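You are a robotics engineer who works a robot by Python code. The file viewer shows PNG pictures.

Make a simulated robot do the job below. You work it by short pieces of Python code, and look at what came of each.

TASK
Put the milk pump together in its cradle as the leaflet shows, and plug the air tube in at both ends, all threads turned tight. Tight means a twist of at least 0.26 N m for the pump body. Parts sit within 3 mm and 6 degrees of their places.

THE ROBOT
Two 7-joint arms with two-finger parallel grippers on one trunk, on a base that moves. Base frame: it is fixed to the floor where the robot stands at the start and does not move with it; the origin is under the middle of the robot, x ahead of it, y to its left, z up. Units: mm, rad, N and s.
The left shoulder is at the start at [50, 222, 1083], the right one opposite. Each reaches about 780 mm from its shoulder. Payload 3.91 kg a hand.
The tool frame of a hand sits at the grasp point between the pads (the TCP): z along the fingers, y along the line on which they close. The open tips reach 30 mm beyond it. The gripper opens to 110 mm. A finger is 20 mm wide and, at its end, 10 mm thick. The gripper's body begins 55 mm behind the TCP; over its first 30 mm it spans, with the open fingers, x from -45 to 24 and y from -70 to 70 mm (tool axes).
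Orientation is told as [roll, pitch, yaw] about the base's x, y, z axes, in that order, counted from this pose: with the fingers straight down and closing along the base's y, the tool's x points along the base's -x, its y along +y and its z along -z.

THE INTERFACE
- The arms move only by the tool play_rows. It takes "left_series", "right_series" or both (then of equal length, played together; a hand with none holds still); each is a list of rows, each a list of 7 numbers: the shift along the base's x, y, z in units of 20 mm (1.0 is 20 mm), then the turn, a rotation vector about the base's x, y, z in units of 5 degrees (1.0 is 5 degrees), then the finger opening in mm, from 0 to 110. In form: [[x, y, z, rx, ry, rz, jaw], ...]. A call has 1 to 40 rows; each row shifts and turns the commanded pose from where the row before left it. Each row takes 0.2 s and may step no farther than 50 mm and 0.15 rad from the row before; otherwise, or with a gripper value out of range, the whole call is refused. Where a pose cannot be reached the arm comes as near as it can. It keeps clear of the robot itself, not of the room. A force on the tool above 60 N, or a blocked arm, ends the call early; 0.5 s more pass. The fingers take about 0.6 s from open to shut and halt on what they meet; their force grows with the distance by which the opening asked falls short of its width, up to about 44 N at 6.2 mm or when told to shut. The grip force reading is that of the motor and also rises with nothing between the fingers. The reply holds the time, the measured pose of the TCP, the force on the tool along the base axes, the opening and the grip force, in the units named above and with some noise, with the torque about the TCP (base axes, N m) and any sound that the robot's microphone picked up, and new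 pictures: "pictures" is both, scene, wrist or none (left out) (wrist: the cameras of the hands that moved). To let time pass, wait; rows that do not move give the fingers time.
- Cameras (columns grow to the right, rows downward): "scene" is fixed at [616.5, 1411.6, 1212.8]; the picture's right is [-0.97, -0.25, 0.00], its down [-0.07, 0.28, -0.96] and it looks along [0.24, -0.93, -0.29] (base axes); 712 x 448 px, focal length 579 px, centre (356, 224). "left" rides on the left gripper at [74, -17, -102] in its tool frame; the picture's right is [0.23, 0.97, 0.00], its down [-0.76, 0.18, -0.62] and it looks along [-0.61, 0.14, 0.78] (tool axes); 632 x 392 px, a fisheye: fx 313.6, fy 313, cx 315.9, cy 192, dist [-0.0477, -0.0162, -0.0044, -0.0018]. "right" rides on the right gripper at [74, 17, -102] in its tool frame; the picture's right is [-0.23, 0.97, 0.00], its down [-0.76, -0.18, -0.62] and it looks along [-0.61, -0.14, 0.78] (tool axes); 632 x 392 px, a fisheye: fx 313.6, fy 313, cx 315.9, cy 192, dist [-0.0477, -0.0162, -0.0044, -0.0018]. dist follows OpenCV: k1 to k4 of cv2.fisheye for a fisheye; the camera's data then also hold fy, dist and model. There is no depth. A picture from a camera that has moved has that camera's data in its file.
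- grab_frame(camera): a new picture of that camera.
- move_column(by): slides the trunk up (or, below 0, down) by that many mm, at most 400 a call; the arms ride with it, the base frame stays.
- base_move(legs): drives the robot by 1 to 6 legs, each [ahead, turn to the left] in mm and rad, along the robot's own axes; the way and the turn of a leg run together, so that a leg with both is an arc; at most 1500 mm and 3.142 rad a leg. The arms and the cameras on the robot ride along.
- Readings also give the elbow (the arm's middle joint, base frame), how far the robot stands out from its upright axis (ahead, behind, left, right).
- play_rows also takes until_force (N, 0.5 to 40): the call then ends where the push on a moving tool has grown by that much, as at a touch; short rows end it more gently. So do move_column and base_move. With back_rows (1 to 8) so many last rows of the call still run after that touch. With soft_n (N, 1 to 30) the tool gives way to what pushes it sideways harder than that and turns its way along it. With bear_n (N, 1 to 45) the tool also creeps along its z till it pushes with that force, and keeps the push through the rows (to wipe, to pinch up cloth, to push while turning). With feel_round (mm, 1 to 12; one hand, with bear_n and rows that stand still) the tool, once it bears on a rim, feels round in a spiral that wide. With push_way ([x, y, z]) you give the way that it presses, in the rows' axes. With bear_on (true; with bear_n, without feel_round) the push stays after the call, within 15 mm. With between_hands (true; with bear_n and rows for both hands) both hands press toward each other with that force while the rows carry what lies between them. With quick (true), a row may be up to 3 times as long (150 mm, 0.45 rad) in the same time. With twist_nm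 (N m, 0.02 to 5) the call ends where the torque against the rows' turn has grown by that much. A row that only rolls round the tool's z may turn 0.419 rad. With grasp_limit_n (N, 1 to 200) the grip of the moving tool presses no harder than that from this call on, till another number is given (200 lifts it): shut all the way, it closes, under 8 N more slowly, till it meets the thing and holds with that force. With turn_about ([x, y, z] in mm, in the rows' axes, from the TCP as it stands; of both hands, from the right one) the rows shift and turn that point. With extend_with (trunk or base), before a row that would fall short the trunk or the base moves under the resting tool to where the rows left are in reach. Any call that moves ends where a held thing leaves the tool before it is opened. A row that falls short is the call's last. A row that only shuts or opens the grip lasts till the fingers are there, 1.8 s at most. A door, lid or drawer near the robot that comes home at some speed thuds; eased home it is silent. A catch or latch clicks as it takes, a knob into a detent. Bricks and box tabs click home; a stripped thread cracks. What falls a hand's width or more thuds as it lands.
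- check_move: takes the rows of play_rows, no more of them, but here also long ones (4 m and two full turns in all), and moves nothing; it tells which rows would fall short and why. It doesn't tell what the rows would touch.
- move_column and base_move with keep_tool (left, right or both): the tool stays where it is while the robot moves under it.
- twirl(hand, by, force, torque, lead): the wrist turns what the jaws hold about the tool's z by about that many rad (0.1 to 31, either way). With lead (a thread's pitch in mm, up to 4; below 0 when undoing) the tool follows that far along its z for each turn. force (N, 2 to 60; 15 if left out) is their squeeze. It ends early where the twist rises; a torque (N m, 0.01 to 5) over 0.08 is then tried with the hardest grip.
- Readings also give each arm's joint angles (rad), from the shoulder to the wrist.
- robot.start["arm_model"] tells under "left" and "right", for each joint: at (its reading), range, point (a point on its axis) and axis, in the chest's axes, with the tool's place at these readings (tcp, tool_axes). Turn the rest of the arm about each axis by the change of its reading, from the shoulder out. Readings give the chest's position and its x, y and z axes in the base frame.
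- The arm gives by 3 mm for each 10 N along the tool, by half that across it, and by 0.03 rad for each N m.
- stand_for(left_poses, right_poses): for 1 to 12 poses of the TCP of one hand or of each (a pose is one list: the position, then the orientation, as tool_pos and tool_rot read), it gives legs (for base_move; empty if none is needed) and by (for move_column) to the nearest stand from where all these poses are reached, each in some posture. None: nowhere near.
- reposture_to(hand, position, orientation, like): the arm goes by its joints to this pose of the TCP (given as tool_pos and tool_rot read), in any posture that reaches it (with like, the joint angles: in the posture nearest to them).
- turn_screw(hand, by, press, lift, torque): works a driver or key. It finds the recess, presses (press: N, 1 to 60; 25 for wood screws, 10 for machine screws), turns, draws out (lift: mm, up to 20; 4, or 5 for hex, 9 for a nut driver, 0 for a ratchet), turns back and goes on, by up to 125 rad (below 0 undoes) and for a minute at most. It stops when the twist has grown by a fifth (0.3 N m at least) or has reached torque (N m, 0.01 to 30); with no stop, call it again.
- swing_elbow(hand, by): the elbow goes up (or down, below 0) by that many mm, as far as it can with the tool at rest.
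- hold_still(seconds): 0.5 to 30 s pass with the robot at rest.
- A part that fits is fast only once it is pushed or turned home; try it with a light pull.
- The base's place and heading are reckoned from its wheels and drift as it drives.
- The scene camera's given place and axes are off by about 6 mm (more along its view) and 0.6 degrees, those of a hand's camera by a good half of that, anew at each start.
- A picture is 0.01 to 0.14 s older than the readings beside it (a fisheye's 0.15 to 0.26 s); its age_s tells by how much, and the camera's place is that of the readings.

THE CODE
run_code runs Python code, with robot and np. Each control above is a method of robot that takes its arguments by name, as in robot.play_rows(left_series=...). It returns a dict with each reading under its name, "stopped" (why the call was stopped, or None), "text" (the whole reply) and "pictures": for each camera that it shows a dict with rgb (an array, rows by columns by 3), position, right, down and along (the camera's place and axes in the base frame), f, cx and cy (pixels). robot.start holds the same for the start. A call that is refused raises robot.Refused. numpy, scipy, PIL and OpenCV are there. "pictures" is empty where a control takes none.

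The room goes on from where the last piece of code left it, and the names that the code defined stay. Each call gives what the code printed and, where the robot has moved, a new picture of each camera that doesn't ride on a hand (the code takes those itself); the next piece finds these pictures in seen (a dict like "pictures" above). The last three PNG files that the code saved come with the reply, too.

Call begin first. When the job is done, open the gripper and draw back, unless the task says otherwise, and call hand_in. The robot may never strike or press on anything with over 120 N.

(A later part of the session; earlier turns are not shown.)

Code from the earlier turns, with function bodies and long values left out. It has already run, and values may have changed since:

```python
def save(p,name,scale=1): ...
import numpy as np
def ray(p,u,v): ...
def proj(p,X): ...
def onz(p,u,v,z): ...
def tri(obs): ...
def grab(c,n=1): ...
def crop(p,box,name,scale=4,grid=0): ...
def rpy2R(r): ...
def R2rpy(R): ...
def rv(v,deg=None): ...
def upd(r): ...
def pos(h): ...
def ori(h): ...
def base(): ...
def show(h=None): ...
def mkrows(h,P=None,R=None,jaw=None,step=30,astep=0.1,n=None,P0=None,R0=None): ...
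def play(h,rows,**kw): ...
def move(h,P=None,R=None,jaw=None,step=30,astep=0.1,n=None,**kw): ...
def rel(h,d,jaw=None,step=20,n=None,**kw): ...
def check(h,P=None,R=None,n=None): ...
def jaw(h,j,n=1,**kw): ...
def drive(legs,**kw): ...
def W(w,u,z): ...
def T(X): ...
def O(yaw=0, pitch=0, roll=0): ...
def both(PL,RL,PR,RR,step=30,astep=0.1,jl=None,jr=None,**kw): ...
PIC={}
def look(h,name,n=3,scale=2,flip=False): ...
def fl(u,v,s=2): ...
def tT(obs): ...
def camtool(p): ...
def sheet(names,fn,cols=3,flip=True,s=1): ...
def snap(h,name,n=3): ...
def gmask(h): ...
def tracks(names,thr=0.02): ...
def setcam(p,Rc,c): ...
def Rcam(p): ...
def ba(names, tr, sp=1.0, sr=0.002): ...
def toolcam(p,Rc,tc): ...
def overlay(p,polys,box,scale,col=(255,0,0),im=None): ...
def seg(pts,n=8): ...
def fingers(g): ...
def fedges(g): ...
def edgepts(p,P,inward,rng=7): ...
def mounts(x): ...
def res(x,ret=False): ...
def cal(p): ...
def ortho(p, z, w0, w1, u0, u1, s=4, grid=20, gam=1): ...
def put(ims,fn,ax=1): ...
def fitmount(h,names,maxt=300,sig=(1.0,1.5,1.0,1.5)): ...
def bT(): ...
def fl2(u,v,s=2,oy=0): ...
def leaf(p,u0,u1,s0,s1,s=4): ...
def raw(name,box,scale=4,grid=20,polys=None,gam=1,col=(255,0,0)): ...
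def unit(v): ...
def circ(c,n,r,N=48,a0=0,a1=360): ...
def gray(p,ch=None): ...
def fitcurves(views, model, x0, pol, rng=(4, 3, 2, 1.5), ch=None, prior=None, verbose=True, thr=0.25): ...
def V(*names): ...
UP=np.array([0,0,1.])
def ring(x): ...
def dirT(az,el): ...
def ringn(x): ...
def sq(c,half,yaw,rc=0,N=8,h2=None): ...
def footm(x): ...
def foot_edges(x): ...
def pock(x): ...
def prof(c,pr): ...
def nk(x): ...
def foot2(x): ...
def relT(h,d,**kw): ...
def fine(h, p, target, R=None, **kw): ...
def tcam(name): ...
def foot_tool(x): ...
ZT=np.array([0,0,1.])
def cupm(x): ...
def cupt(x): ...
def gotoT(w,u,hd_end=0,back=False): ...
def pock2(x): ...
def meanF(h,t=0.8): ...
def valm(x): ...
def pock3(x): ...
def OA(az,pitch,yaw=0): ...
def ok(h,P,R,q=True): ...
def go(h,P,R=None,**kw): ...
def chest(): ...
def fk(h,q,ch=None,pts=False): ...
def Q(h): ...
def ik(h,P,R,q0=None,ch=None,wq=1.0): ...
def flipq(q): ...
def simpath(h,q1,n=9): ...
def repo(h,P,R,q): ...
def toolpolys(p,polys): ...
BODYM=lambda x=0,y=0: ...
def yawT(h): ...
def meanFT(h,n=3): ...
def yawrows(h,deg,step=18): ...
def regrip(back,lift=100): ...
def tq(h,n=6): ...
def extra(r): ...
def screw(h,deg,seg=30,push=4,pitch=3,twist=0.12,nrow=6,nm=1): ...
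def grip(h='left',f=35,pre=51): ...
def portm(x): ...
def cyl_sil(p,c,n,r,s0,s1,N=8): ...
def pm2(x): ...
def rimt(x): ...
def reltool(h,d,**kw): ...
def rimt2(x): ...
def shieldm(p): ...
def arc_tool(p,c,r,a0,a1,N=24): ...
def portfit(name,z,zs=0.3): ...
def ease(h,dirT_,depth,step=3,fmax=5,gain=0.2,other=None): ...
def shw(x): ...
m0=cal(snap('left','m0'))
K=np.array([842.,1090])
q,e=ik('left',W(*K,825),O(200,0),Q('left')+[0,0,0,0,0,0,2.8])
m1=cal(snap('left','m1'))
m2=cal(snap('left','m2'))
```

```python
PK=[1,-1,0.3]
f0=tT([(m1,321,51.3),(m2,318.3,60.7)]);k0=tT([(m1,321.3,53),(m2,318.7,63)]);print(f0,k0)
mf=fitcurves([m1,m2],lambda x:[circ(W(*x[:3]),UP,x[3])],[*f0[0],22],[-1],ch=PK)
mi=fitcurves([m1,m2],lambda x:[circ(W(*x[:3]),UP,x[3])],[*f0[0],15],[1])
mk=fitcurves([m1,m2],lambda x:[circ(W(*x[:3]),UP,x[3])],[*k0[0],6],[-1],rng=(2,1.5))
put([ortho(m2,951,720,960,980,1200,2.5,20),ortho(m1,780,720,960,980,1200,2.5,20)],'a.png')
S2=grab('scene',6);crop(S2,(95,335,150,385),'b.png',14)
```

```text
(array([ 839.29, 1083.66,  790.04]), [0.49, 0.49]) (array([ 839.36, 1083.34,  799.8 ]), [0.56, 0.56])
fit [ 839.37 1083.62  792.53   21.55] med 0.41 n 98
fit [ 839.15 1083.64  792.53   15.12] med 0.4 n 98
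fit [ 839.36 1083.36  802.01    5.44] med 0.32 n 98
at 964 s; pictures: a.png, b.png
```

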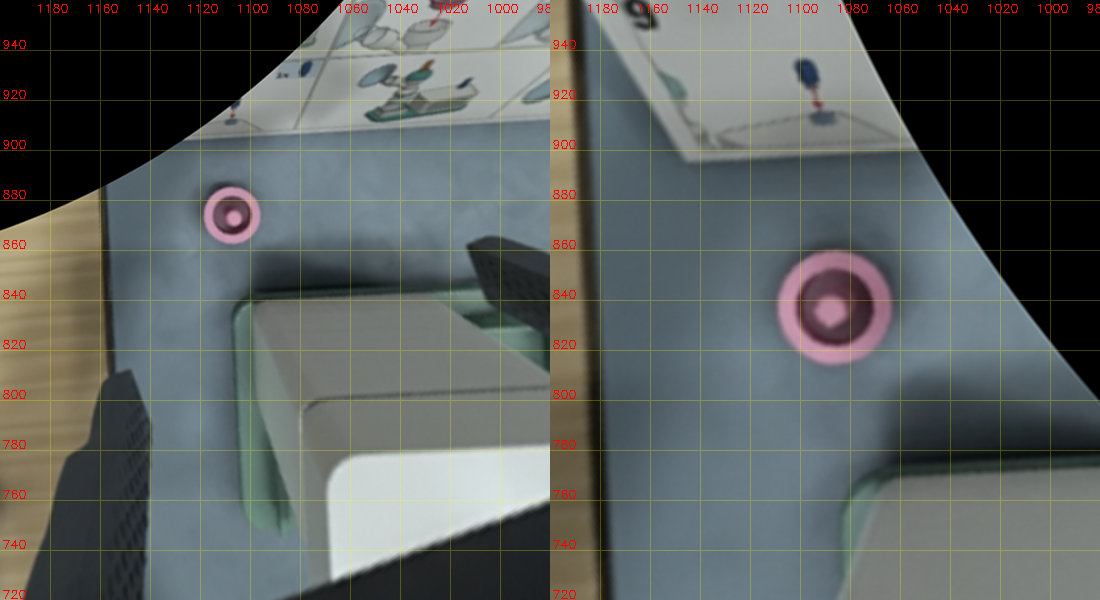

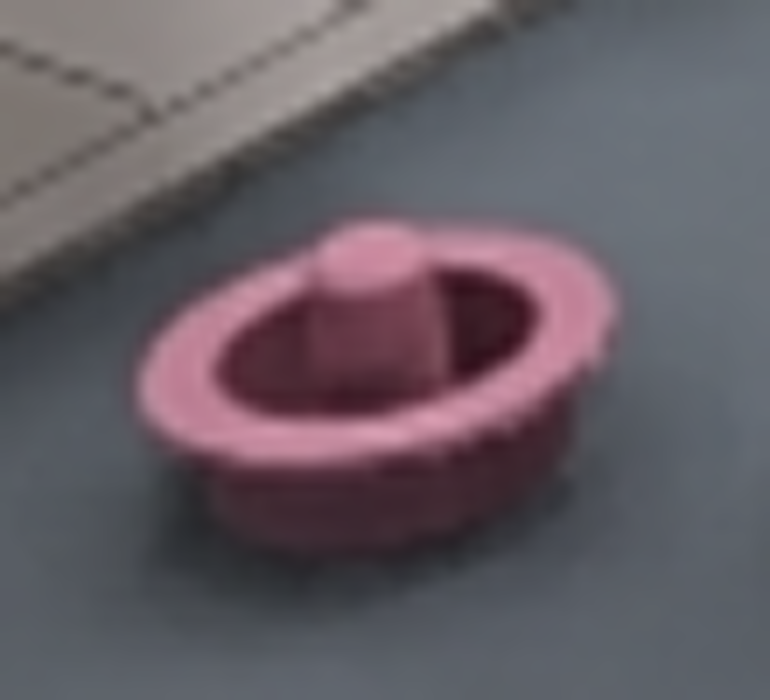

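```python
K=np.array([839.3,1083.6])
go('left',(*K,1000),O(205,0),jaw=24)
go('left',(*K,870),O(205,0),step=8,until_force=3);show('left')
m3=cal(snap('left','m3'));print(T(m3['tp2']))
def memm(x): return [circ(W(x[0],x[1],x[2]),UP,21.5),circ(W(x[0],x[1],x[2]),UP,15.1)]
mf=fitcurves([m1,m2,m3],memm,[*K,793],[-1,1],ch=PK)
mf3=fitcurves([m3],memm,mf,[-1,1],ch=PK,prior=[3,3,1])
put(raw(m3,(240,50,400,200),6,polys=memm(mf3)+ring([mf3[0],mf3[1],mf3[2]+9.5,5.5])),'a.png')
S2=grab('scene',2);crop(S2,(0,100,340,400),'b.png',3)
```

```text
left pos [1046.5, 884.0, 871.0] rot [0.0, 0.0, -2.916] F [0.0, 0.0, -0.4] T [0.02, -0.03, -0.02] gap 24.1 gf 0.0 q [1.677, 0.845, -2.161, 1.054, -1.239, 1.175, 0.925] elb [827.4, 1044.3, 1165.1]
  stopped: None | base [374.1, 818.8, -0.579] chest z 1155.6 out [587.0, 293.0, 512.0, 502.0] t 971.2
[ 839.56 1082.57  870.44]
fit [ 840.02 1083.33  794.7 ] med 0.31 n 291
fit [ 840.09 1083.29  794.86] med 0.1 n 98
at 972 s; pictures: scene, a.png, b.png
```

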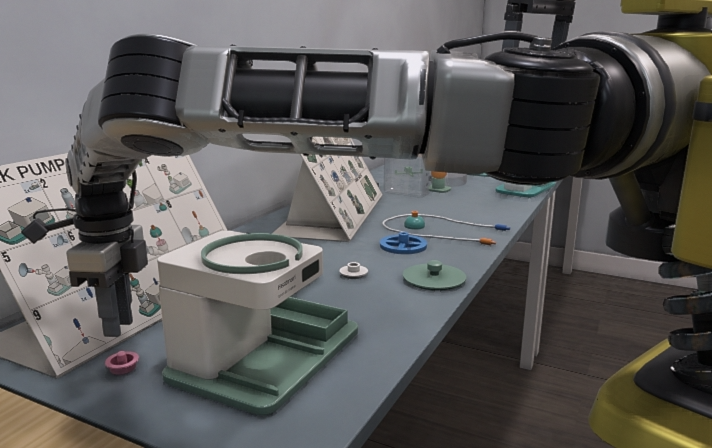

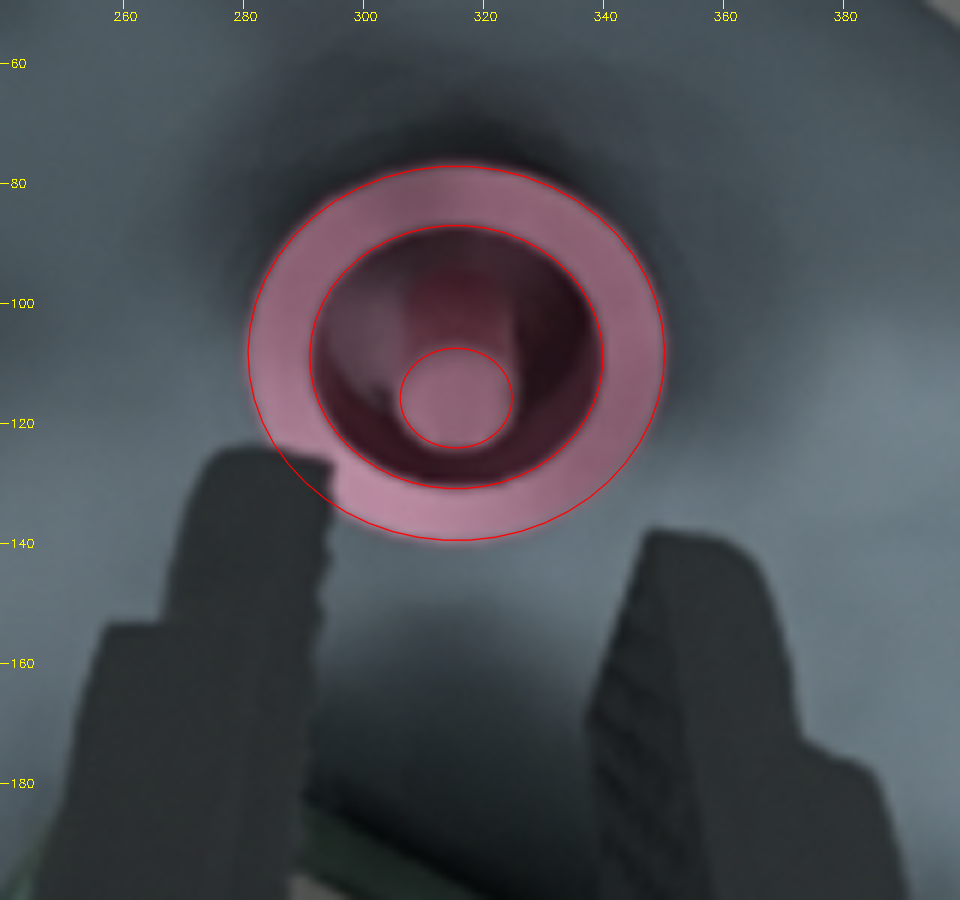

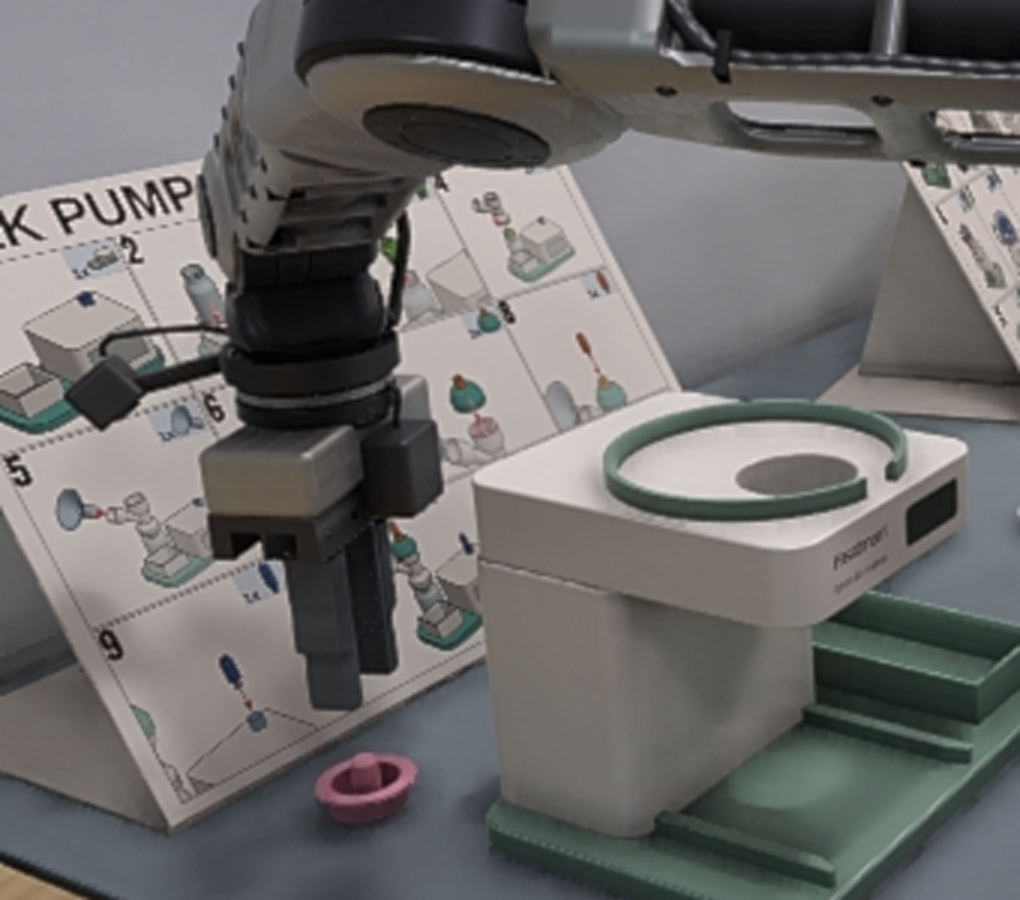

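```python
fine('left',m3,(840.1,1083.3,836),None,step=4,until_force=2.5)
m4=cal(snap('left','m4'));print(T(m4['tp2']))
def memt(x): return [circ(x[:3],ZT,21.5,20,120,240),circ(x[:3],ZT,15.1,20,120,240),circ([x[0],x[1],x[2]-9.5],ZT,5.7)]
pt=tcam('m4');mt=fitcurves([pt],memt,[0,0,41],[-1,1,0],ch=PK,prior=[3,3,.7],rng=(3,2,1.5))
im1=raw(pt,(240,60,400,210),5,polys=memt(mt))
reltool('left',(mt[0],mt[1],mt[2]-31),step=1.5,until_force=2.5);print(T(pos('left')),meanF('left'))
snap('left','m5');pt=tcam('m5');mt=fitcurves([pt],memt,[0,0,31],[-1,1,0],ch=PK,prior=[3,3,.7],rng=(3,2,1.5))
put([im1,raw(pt,(240,60,400,210),5,polys=memt(mt))],'a.png')
```

```text
[ 839.8  1082.91  835.74]
fit [ 1.29 -0.41 39.28] med 0.21 n 80
[ 841.75 1085.31  828.1 ] [-0.09  0.04 -0.05]
fit [-0.36  0.03 30.35] med 0.3 n 71
at 978 s; pictures: scene, a.png
```

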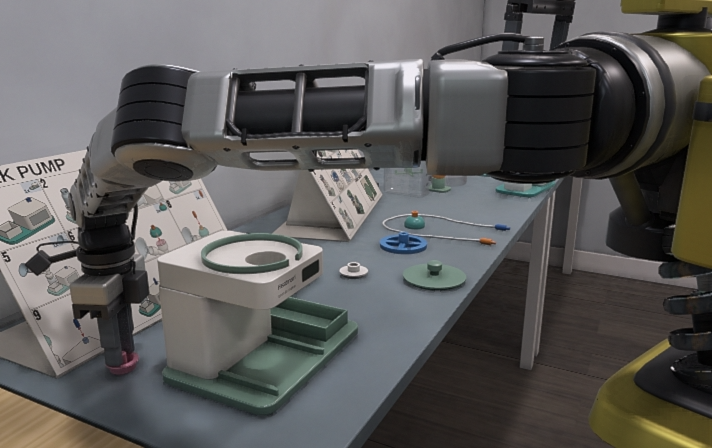

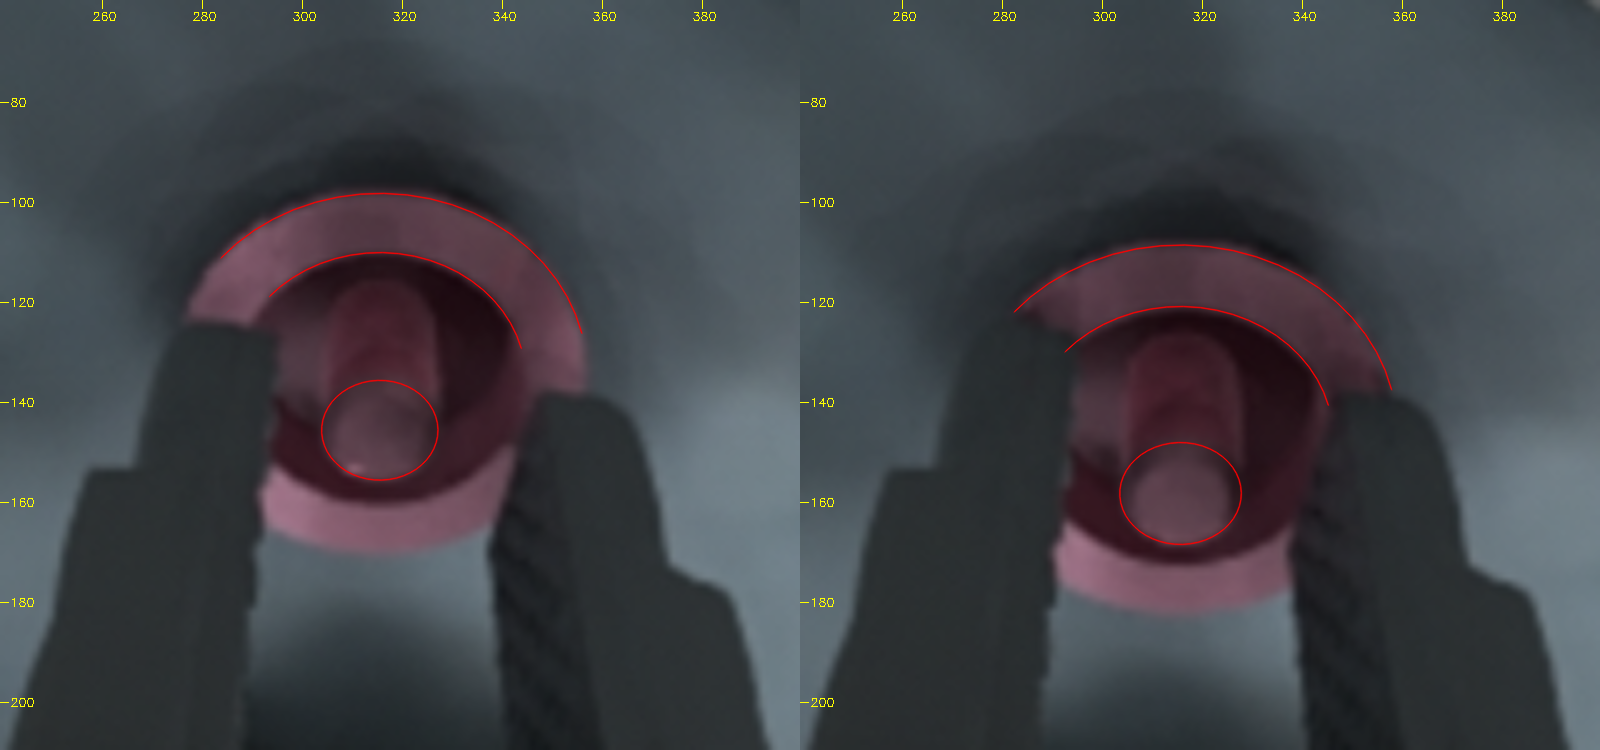

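```python
r=relT('left',(0,0,-5),step=0.5,until_force=1.5);print(T(pos('left')),meanF('left'))
relT('left',(0,0,0.6))
snap('left','m6');pt=tcam('m6');mt=fitcurves([pt],memt,[-1,0,30.7],[-1,1,0],ch=PK,prior=[3,3,.05],rng=(3,2,1.5))
reltool('left',(mt[0]*0.8,mt[1]*0.8,0))
grip('left',15,16);show('left')
relT('left',(0,0,30),step=4,until_force=3)
snap('left','m7');pt=tcam('m7');mt=fitcurves([pt],memt,[0,0,30.7],[-1,1,0],ch=PK,prior=[3,3,.05],rng=(3,2,1.5))
put(raw(pt,(240,60,400,210),5,polys=memt(mt)),'a.png')
S2=grab('scene',3);crop(S2,(80,290,170,390),'b.png',8)
```

```text
STOP: stopped in row 9 (left hand): the force on the tool changed by as much as was asked; the commanded pose now lies on the row's line, as far along as the tool got
[ 841.15 1084.78  826.1 ] [-0.49 -0.27  0.21]
fit [-0.76  1.01 30.7 ] med 0.52 n 75
grip (array([ 0.44, -0.12, -0.2 ]), array([ 0.03, -0.01,  0.02])) 10.9
left pos [1047.7, 885.6, 826.6] rot [-0.002, 0.0, -2.916] F [-0.4, 0.0, -0.1] T [0.03, -0.02, 0.02] gap 10.9 gf 18.6 q [1.557, 0.803, -2.143, 0.967, -1.223, 1.098, 0.887] elb [832.4, 1028.1, 1140.1]
  stopped: None | base [374.1, 818.8, -0.579] chest z 1155.6 out [588.0, 293.0, 513.0, 502.0] t 985.2
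fit [-0.71  0.83 30.7 ] med 0.55 n 68
at 988 s; pictures: scene, a.png, b.png
```

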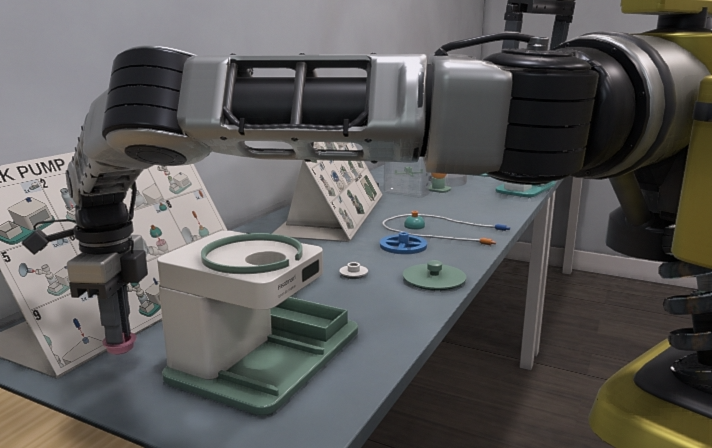

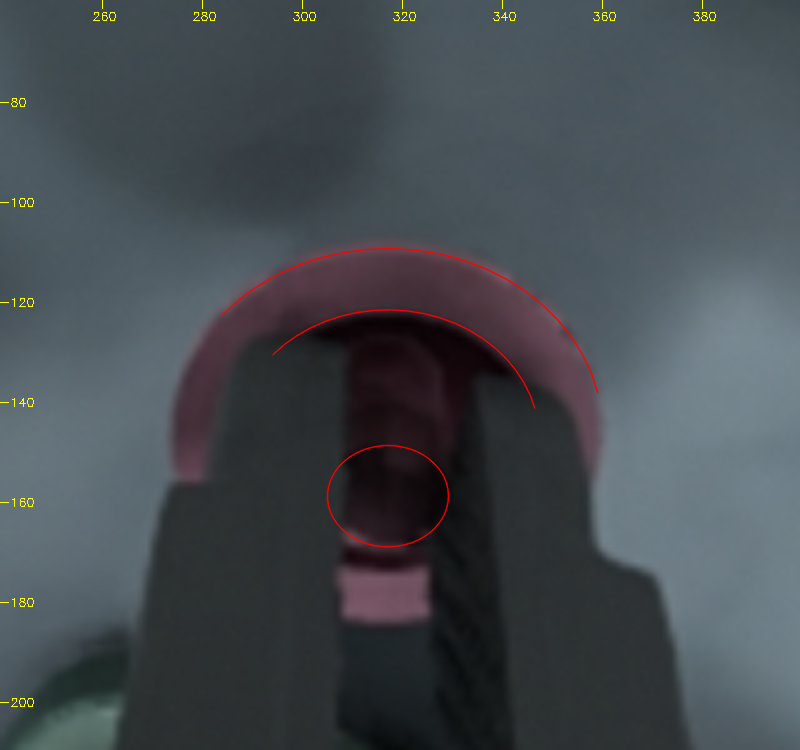

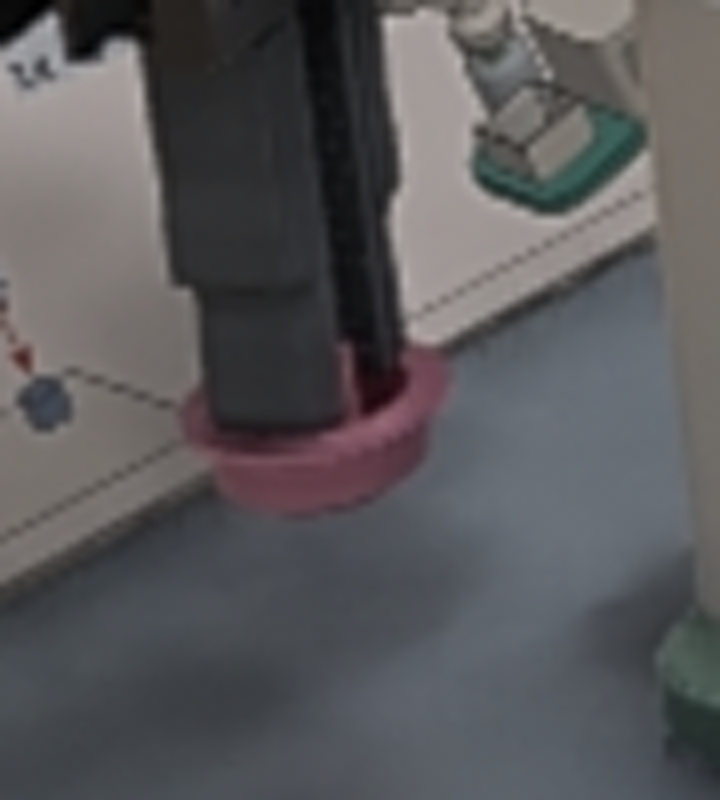

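```python
relT('left',(0,0,190),step=15,until_force=4)
go('left',(760,1080,1120),O(150,0))
go('left',(620,960,1180),O(30,0))
drive([[-70,0]]);print(bT())
gotoT(140,-70,hd_end=0.04)
snap('left','n0');snap('right','n1');show()
put([ortho(cal(PIC[k]),780,400,850,-500,400,1.3,50) for k in ['n0','n1']],'b.png',0)
```

```text
drive None [317.0, 862.2, -0.579]
(array([130.3 , 909.34]), np.float64(-0.369))
drive None [318.3, 856.9, -1.792]
drive None [316.9, 859.7, -1.766]
drive None [131.3, -142.3, -1.75]
drive None [128.4, -134.8, -0.145]
(array([ 153.68, -105.07]), np.float64(0.065))
left pos [525.6, 31.1, 1179.0] rot [-0.006, -0.004, 0.753] F [-0.4, -0.4, 0.1] T [-0.01, -0.02, 0.01] gap 10.8 gf 19.3 q [2.265, 0.929, -1.696, 1.876, -1.044, 1.848, -1.248] elb [394.1, 273.9, 1277.0]
right pos [436.9, -385.9, 1197.8] rot [-0.003, -0.088, -0.138] F [0.7, -0.2, -0.1] T [-0.01, -0.01, 0.03] gap 109.8 gf 0.1 q [2.225, 0.89, -1.506, 1.967, 2.114, -1.88, 1.169] elb [274.6, -610.4, 1280.8]
  stopped: None | base [128.3, -134.8, -0.145] chest z 1156.5 out [423.0, 293.0, 513.0, 503.0] t 1019.1
at 1019 s; pictures: scene, b.png
```

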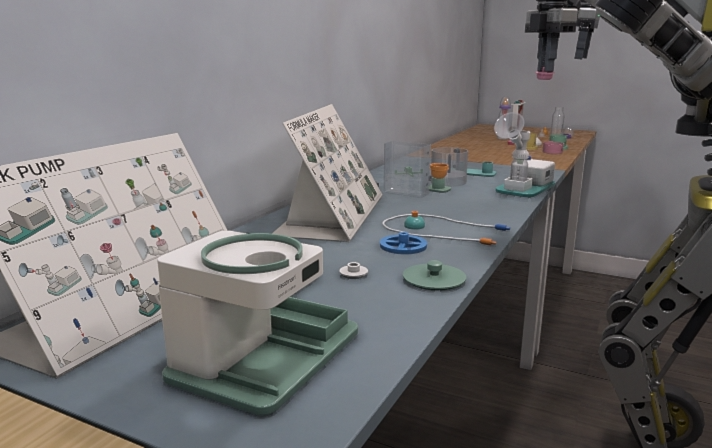

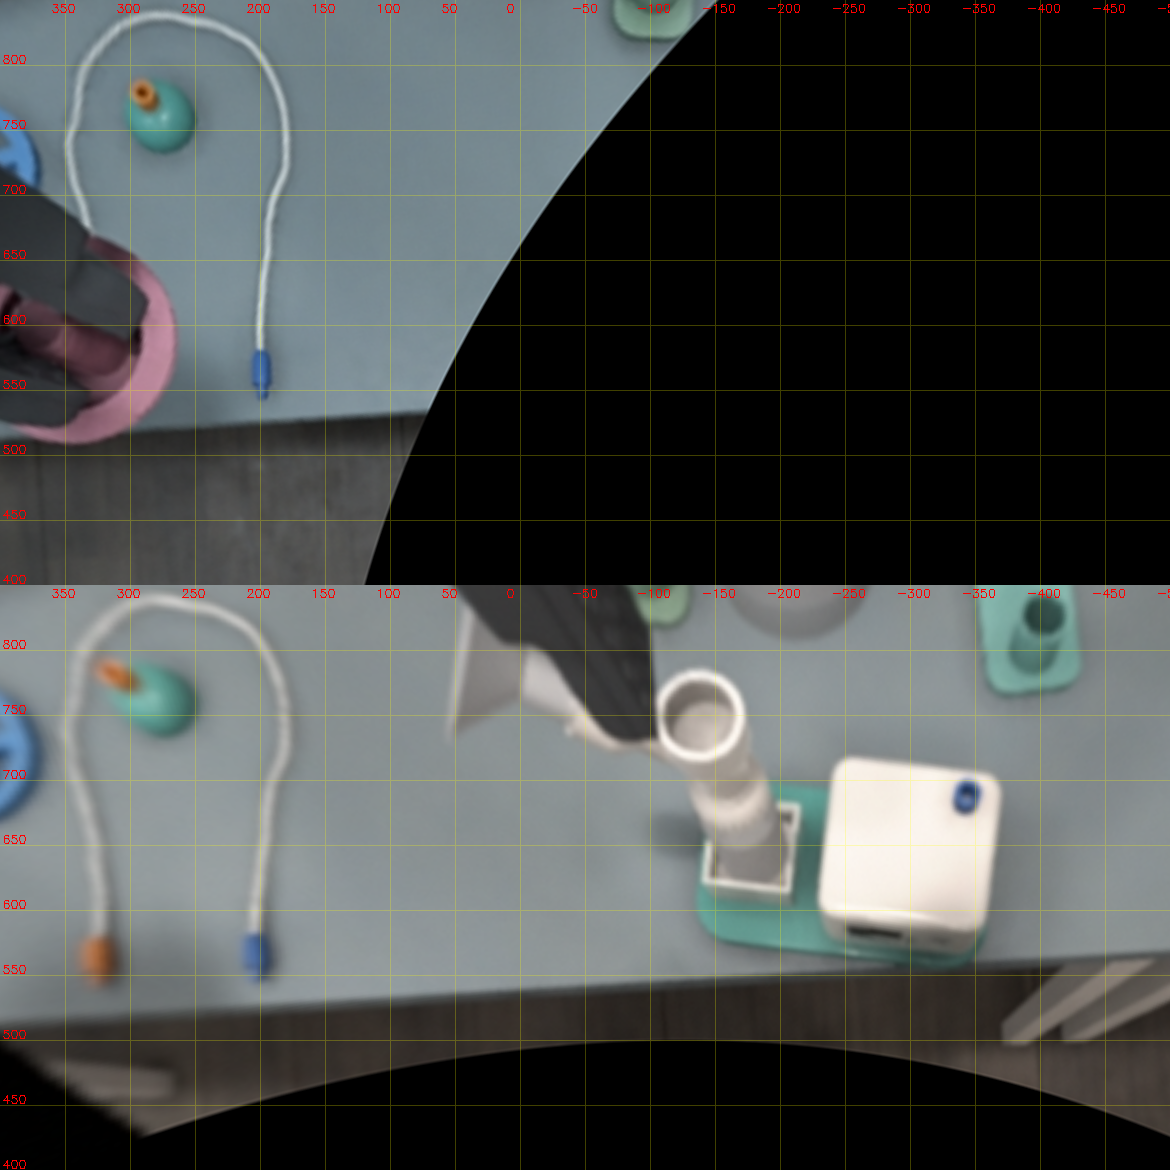

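```python
drive([[75,0]]);print(bT())
go('right',(560,-420,1150),O(10,5))
go('left',(625,-100,1110),O(20,0))
go('left',(630,-240,1060),O(0,0));n2=cal(snap('left','n2'))
go('left',(630,-180,1070),O(90,0));n3=cal(snap('left','n3'))
put([ortho(p,963.3,580,690,-240,-120,5,10) for p in (n2,n3)],'a.png')
```

```text
drive None [204.1, -152.6, -0.148]
(array([ 231.43, -106.7 ]), np.float64(0.062))
at 1030 s; pictures: scene, a.png
```

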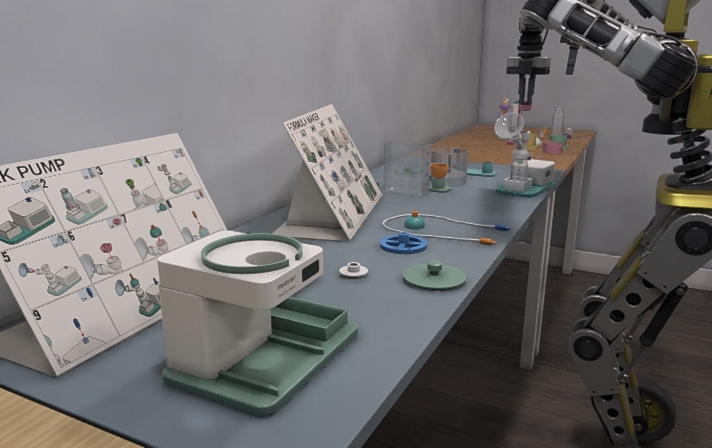

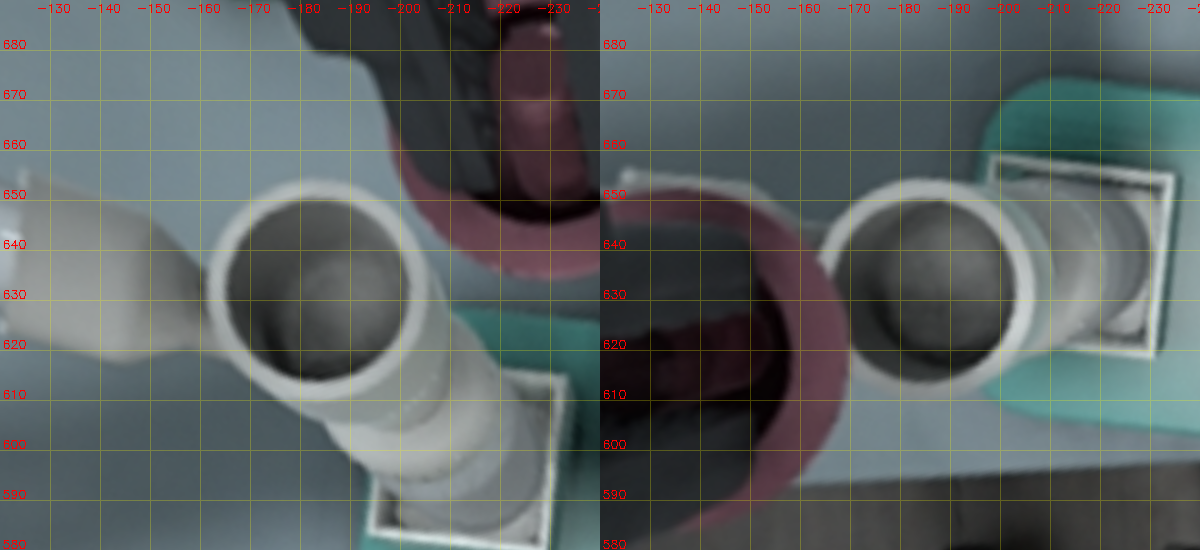

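```python
def cupw(x): return [circ(W(*x[:3]),UP,22.2),circ(W(*x[:3]),UP,18.5)]
cupB=fitcurves([n2,n3],cupw,[632,-184,963.3],[-1,1])
def aim(h,p,target_w,off):
    # move so that tool point off lands on target (table frame)
    return T(W(*target_w)-p['tR2']@np.array(off,float))
tg=aim('left',n3,[cupB[0],cupB[1],990],mt);print(tg)
fine('left',n3,tg,O(90,0),step=6,until_force=3)
snap('left','n4');pt=tcam('n4');n4=cal(PIC['n4'])
zc=(n4['tR2'].T@(W(*cupB)-n4['tp2']));print(zc)
mt2=fitcurves([pt],lambda x:[circ(x[:3],ZT,21.5,20,110,250)],mt,[0],ch=PK,prior=[3,3,.05],rng=(3,2,1.5))
ct=fitcurves([pt],lambda x:[circ(x[:3],ZT,22.2,20,115,245),circ(x[:3],ZT,18.5,20,125,235)],zc,[-1,1],prior=[3,3,.05],rng=(3,2,1.5))
put(raw(pt,(240,50,400,200),6,polys=[circ(mt2,ZT,21.5),circ(ct,ZT,22.2),circ(ct,ZT,18.5)]),'a.png')
```

```text
fit [ 631.97 -183.53  963.03] med 0.33 n 158
[ 632.96 -184.27 1020.69]
[-1.56  0.19 55.52]
fit [-0.18  0.78 30.7 ] med 0.25 n 21
fit [-2.04 -0.48 55.52] med 0.25 n 19
at 1034 s; pictures: scene, a.png
```

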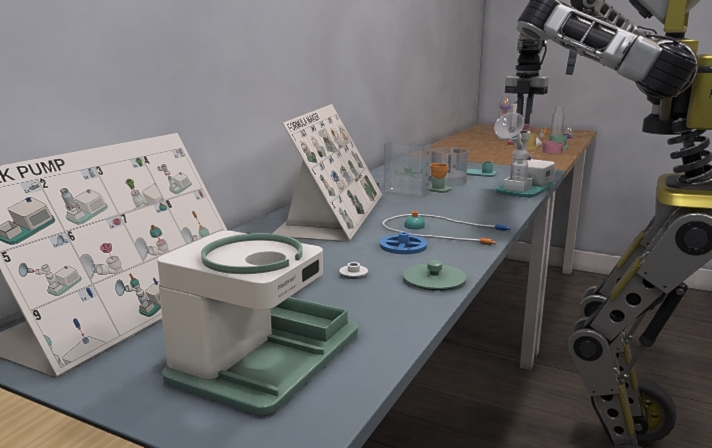

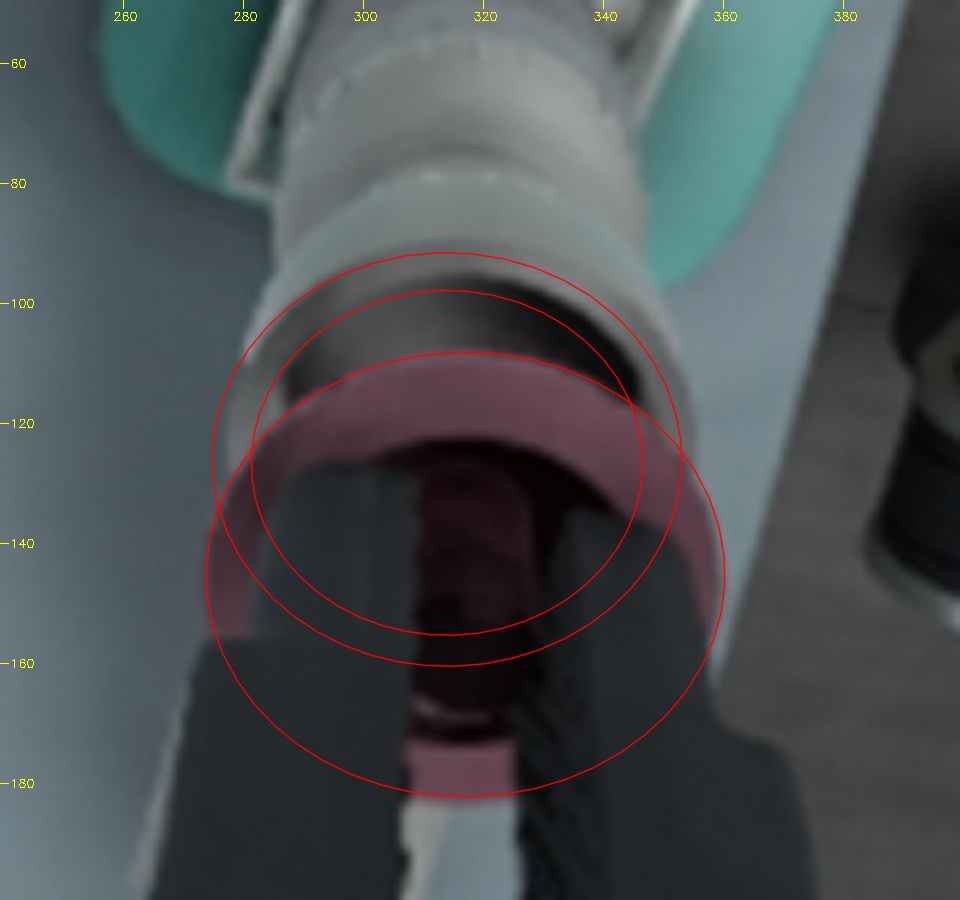

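```python
reltool('left',(-0.3,0,6),step=2,until_force=2.5)
ease('left',(0,0,-1),26,1.5,4)
snap('left','n5');pt=tcam('n5');print(T(cal(PIC['n5'])['tp2']))
put(raw(pt,(240,50,400,200),6),'a.png')
```

```text
cmd 1.5 meas 0.1 push -0.2 lat [-0.04  0.05  0.  ] Tq [ 0.01 -0.01 -0.01] 
cmd 3.0 meas 2.7 push 0.1 lat [-0.3  -0.24  0.  ] Tq [-0.03 -0.01 -0.04] 
cmd 4.5 meas 5.5 push 0.0 lat [0.19 0.11 0.  ] Tq [ 0.01 -0.02  0.01] 
cmd 6.0 meas 6.3 push -0.2 lat [-0.13  0.03  0.  ] Tq [-0.05 -0.07  0.  ] 
cmd 7.5 meas 6.9 push -0.1 lat [-0.15  0.4   0.  ] Tq [-0.   -0.03 -0.05] 
cmd 9.0 meas 7.3 push 0.1 lat [-0.29  0.1   0.  ] Tq [ 0.02  0.02 -0.05] 
cmd 10.5 meas 10.7 push -0.2 lat [-0.19 -0.25  0.  ] Tq [-0.02 -0.01  0.  ] 
cmd 12.0 meas 12.9 push 0.2 lat [0.31 0.09 0.  ] Tq [0.02 0.   0.  ] 
cmd 13.5 meas 13.7 push 0.1 lat [-0.15 -0.24  0.  ] Tq [-0.01 -0.    0.02] 
cmd 15.0 meas 15.4 push 0.0 lat [ 0.08 -0.1   0.  ] Tq [0.01 0.02 0.01] 
cmd 16.5 meas 16.2 push -0.4 lat [ 0.19 -0.05  0.  ] Tq [-0.01  0.01  0.03] 
cmd 18.0 meas 17.2 push 2.5 lat [-0.05  0.35  0.  ] Tq [-0.02  0.08  0.01] 
cmd 19.5 meas 17.3 push 7.0 lat [-0.46 -0.01  0.  ] Tq [ 0.03  0.09 -0.03] 
[ 632.73 -185.15  995.9 ]
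at 1053 s; pictures: scene, a.png
```

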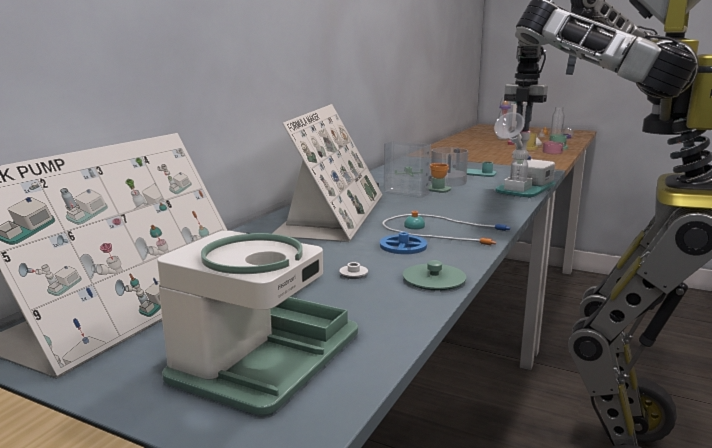

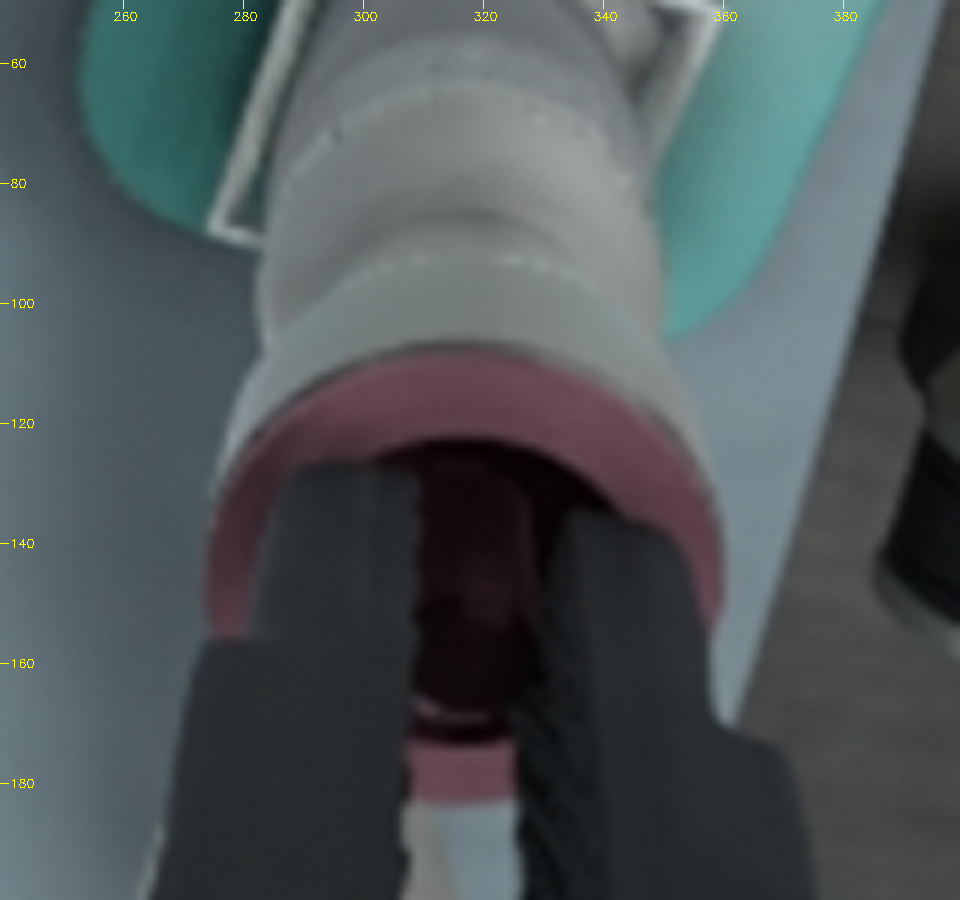

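```python
relT('left',(0,0,2));jaw('left',24,3)
relT('left',(0,0,50),step=8,until_force=3);jaw('left',70,2)
n6=cal(snap('left','n6'))
mB=fitcurves([n6],memm,[*cupB[:2],965.3],[-1,1],ch=PK,prior=[3,3,.3])
im=raw(n6,(240,40,400,190),5,polys=memm(mB))
relT('left',(0,0,70))
go('left',(650,100,1110),O(45,0))
C=np.array([760.,272])
go('left',(*C,930),O(10,0));o0=cal(snap('left','o0'))
go('left',(*C,900),O(90,0));o1=cal(snap('left','o1'))
go('left',(690,272,900),O(0,10));go('left',(690,272,850),O(0,35),until_force=3);o2=cal(snap('left','o2'))
put(im,'a.png');put([raw(p,(240,30,400,210),3.4) for p in(o0,o1,o2)],'b.png')
```

```text
fit [ 631.25 -184.31  966.55] med 0.1 n 101
at 1076 s; pictures: scene, a.png, b.png
```

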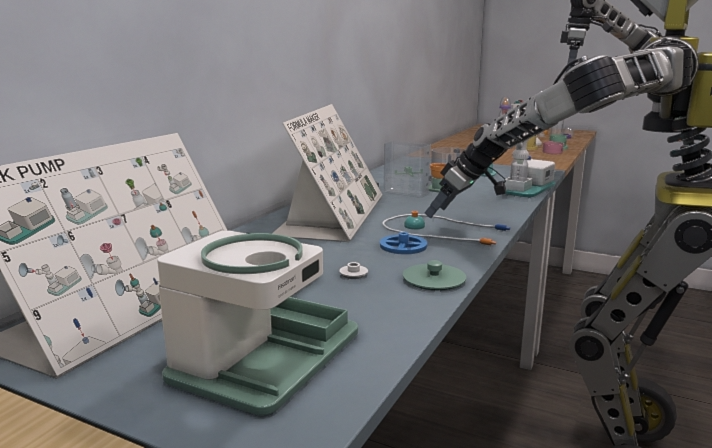

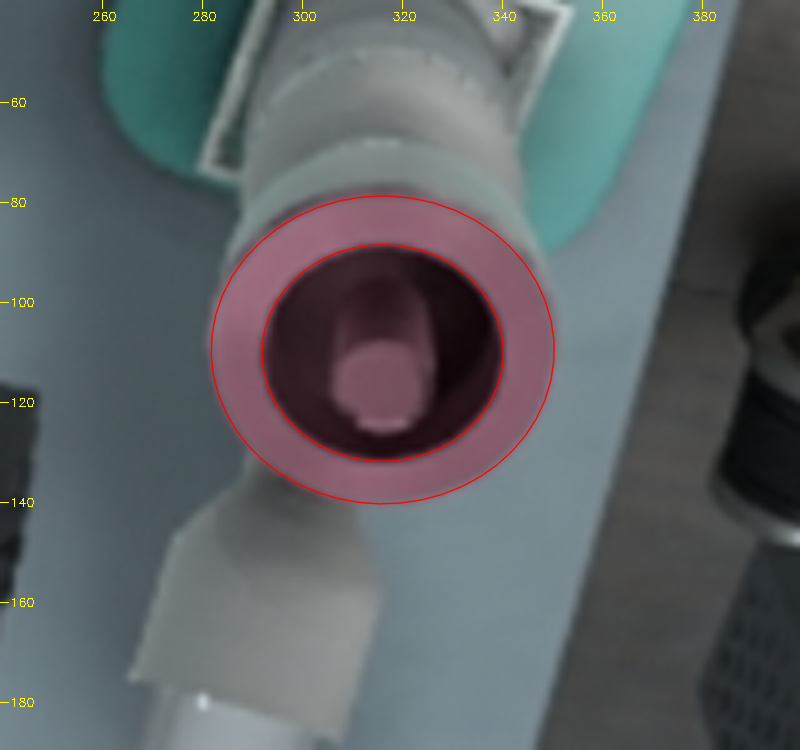

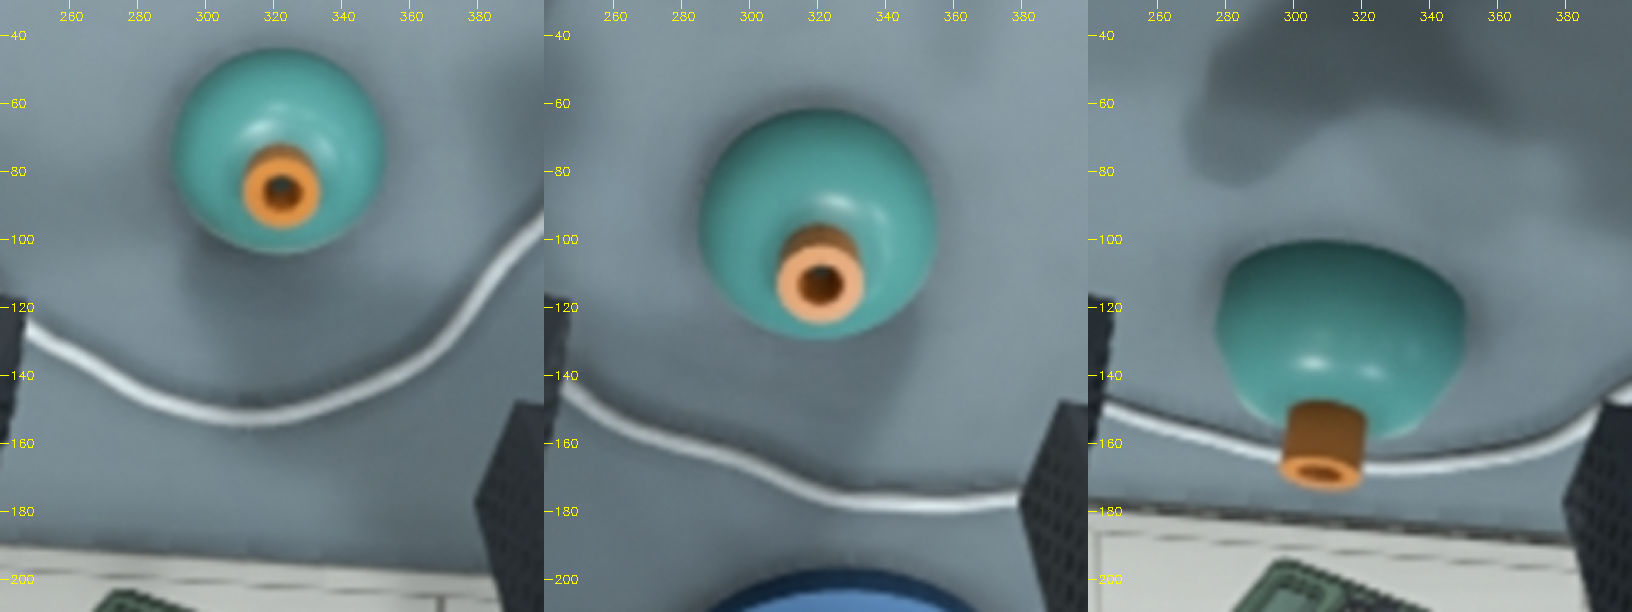

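```python
s0=tT([(o0,322.5,86),(o1,321.3,113.3),(o2,308,168.5)]);print(s0)
OR=[1,0,-1]
sk=fitcurves([o0,o1],lambda x:[circ(W(*x[:3]),UP,x[3])],[*s0[0],4],[1],rng=(2,1.5))
so=fitcurves([o0,o1,o2],lambda x:[circ(W(*x[:3]),UP,x[3])],[*s0[0],8],[-1],rng=(2,1.5))
pl=prof(sk,[(780,26),(789,26),(800,21),(808,8),(sk[2],8),(sk[2],4)])
put([raw(p,(270,30,370,190),5,polys=pl) for p in(o0,o1,o2)],'b.png')
```

```text
(array([757.23, 275.34, 815.84]), [0.41, 0.7, 0.31])
fit [757.34 275.   815.73   4.28] med 0.41 n 98
fit [757.69 275.44 816.17   8.11] med 0.28 n 136
at 1076 s; pictures: b.png
```

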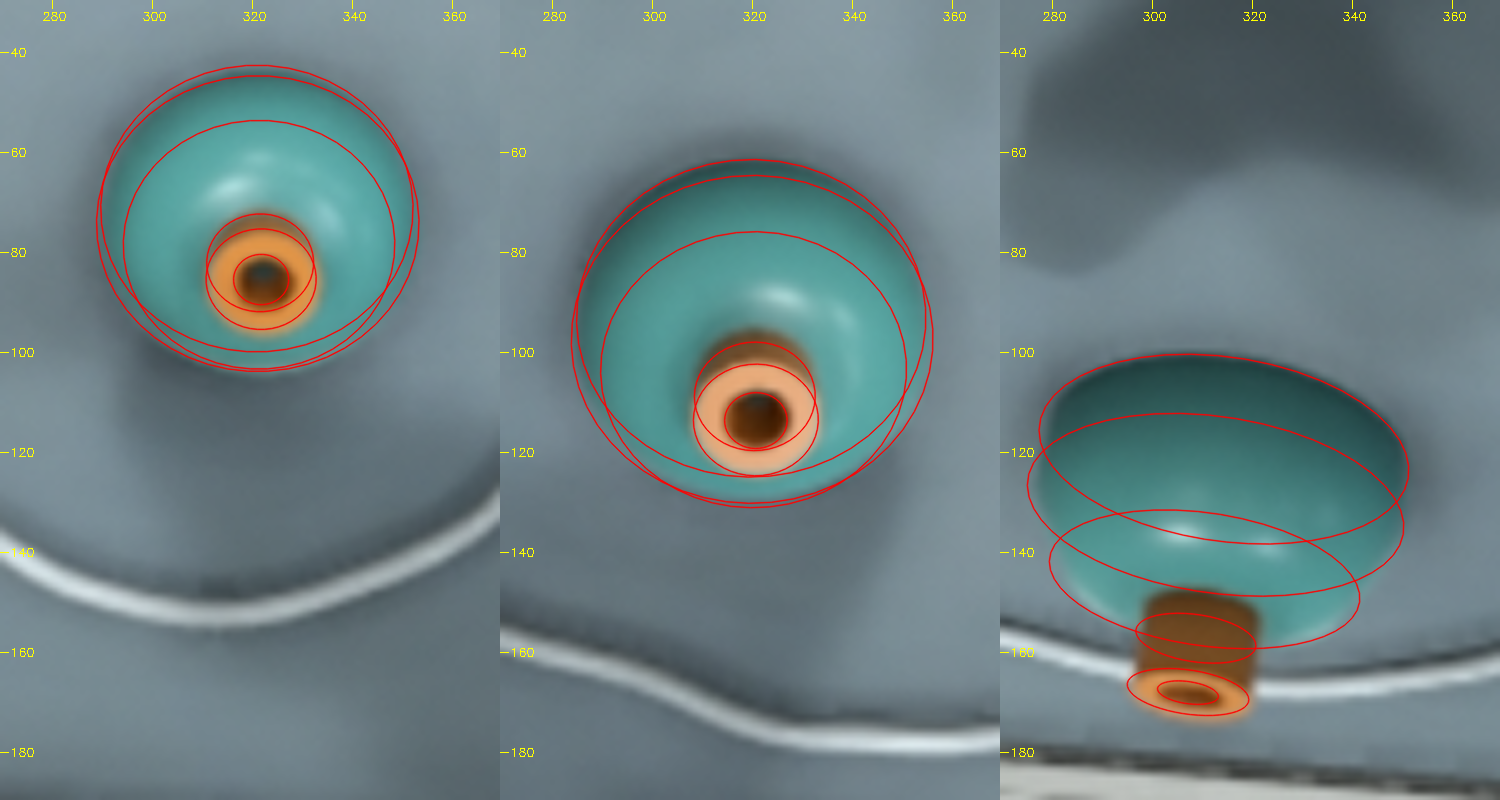

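```python
C=np.array([757.5,275.3])
go('left',(700,272,900),O(0,10));go('left',(*C,890),O(90,0),jaw=26)
go('left',(*C,858),O(90,0),step=8,until_force=3)
def sockt(x): return [circ(x[:3],ZT,4.25),circ(x[:3],ZT,8.1,24,-70,70)]
def tfit(name,model,zw,pol,h='left',x0=None,zs=0.3,**kw):
    p=cal(snap(h,name));pt=tcam(name);z=p['tp2'][2]-zw
    x=fitcurves([pt],model,[0,0,z] if x0 is None else x0,pol,prior=[4,4,zs],**kw);return x,pt
x,pt=tfit('o3',sockt,816,[1,-1],rng=(5,3,1.5));im1=raw(pt,(260,70,380,200),6,polys=sockt(x))
reltool('left',(x[0],x[1],x[2]-19.5),step=2,until_force=2.5);print(meanF('left'))
x,pt=tfit('o4',sockt,816,[1,-1],rng=(4,3,1.5))
put([im1,raw(pt,(260,70,380,200),6,polys=sockt(x))],'a.png')
```

```text
fit [-1.42  0.43 41.03] med 0.11 n 77
[-0.01  0.01  0.17]
fit [ 0.47  1.29 20.54] med 0.26 n 58
at 1089 s; pictures: scene, a.png
```

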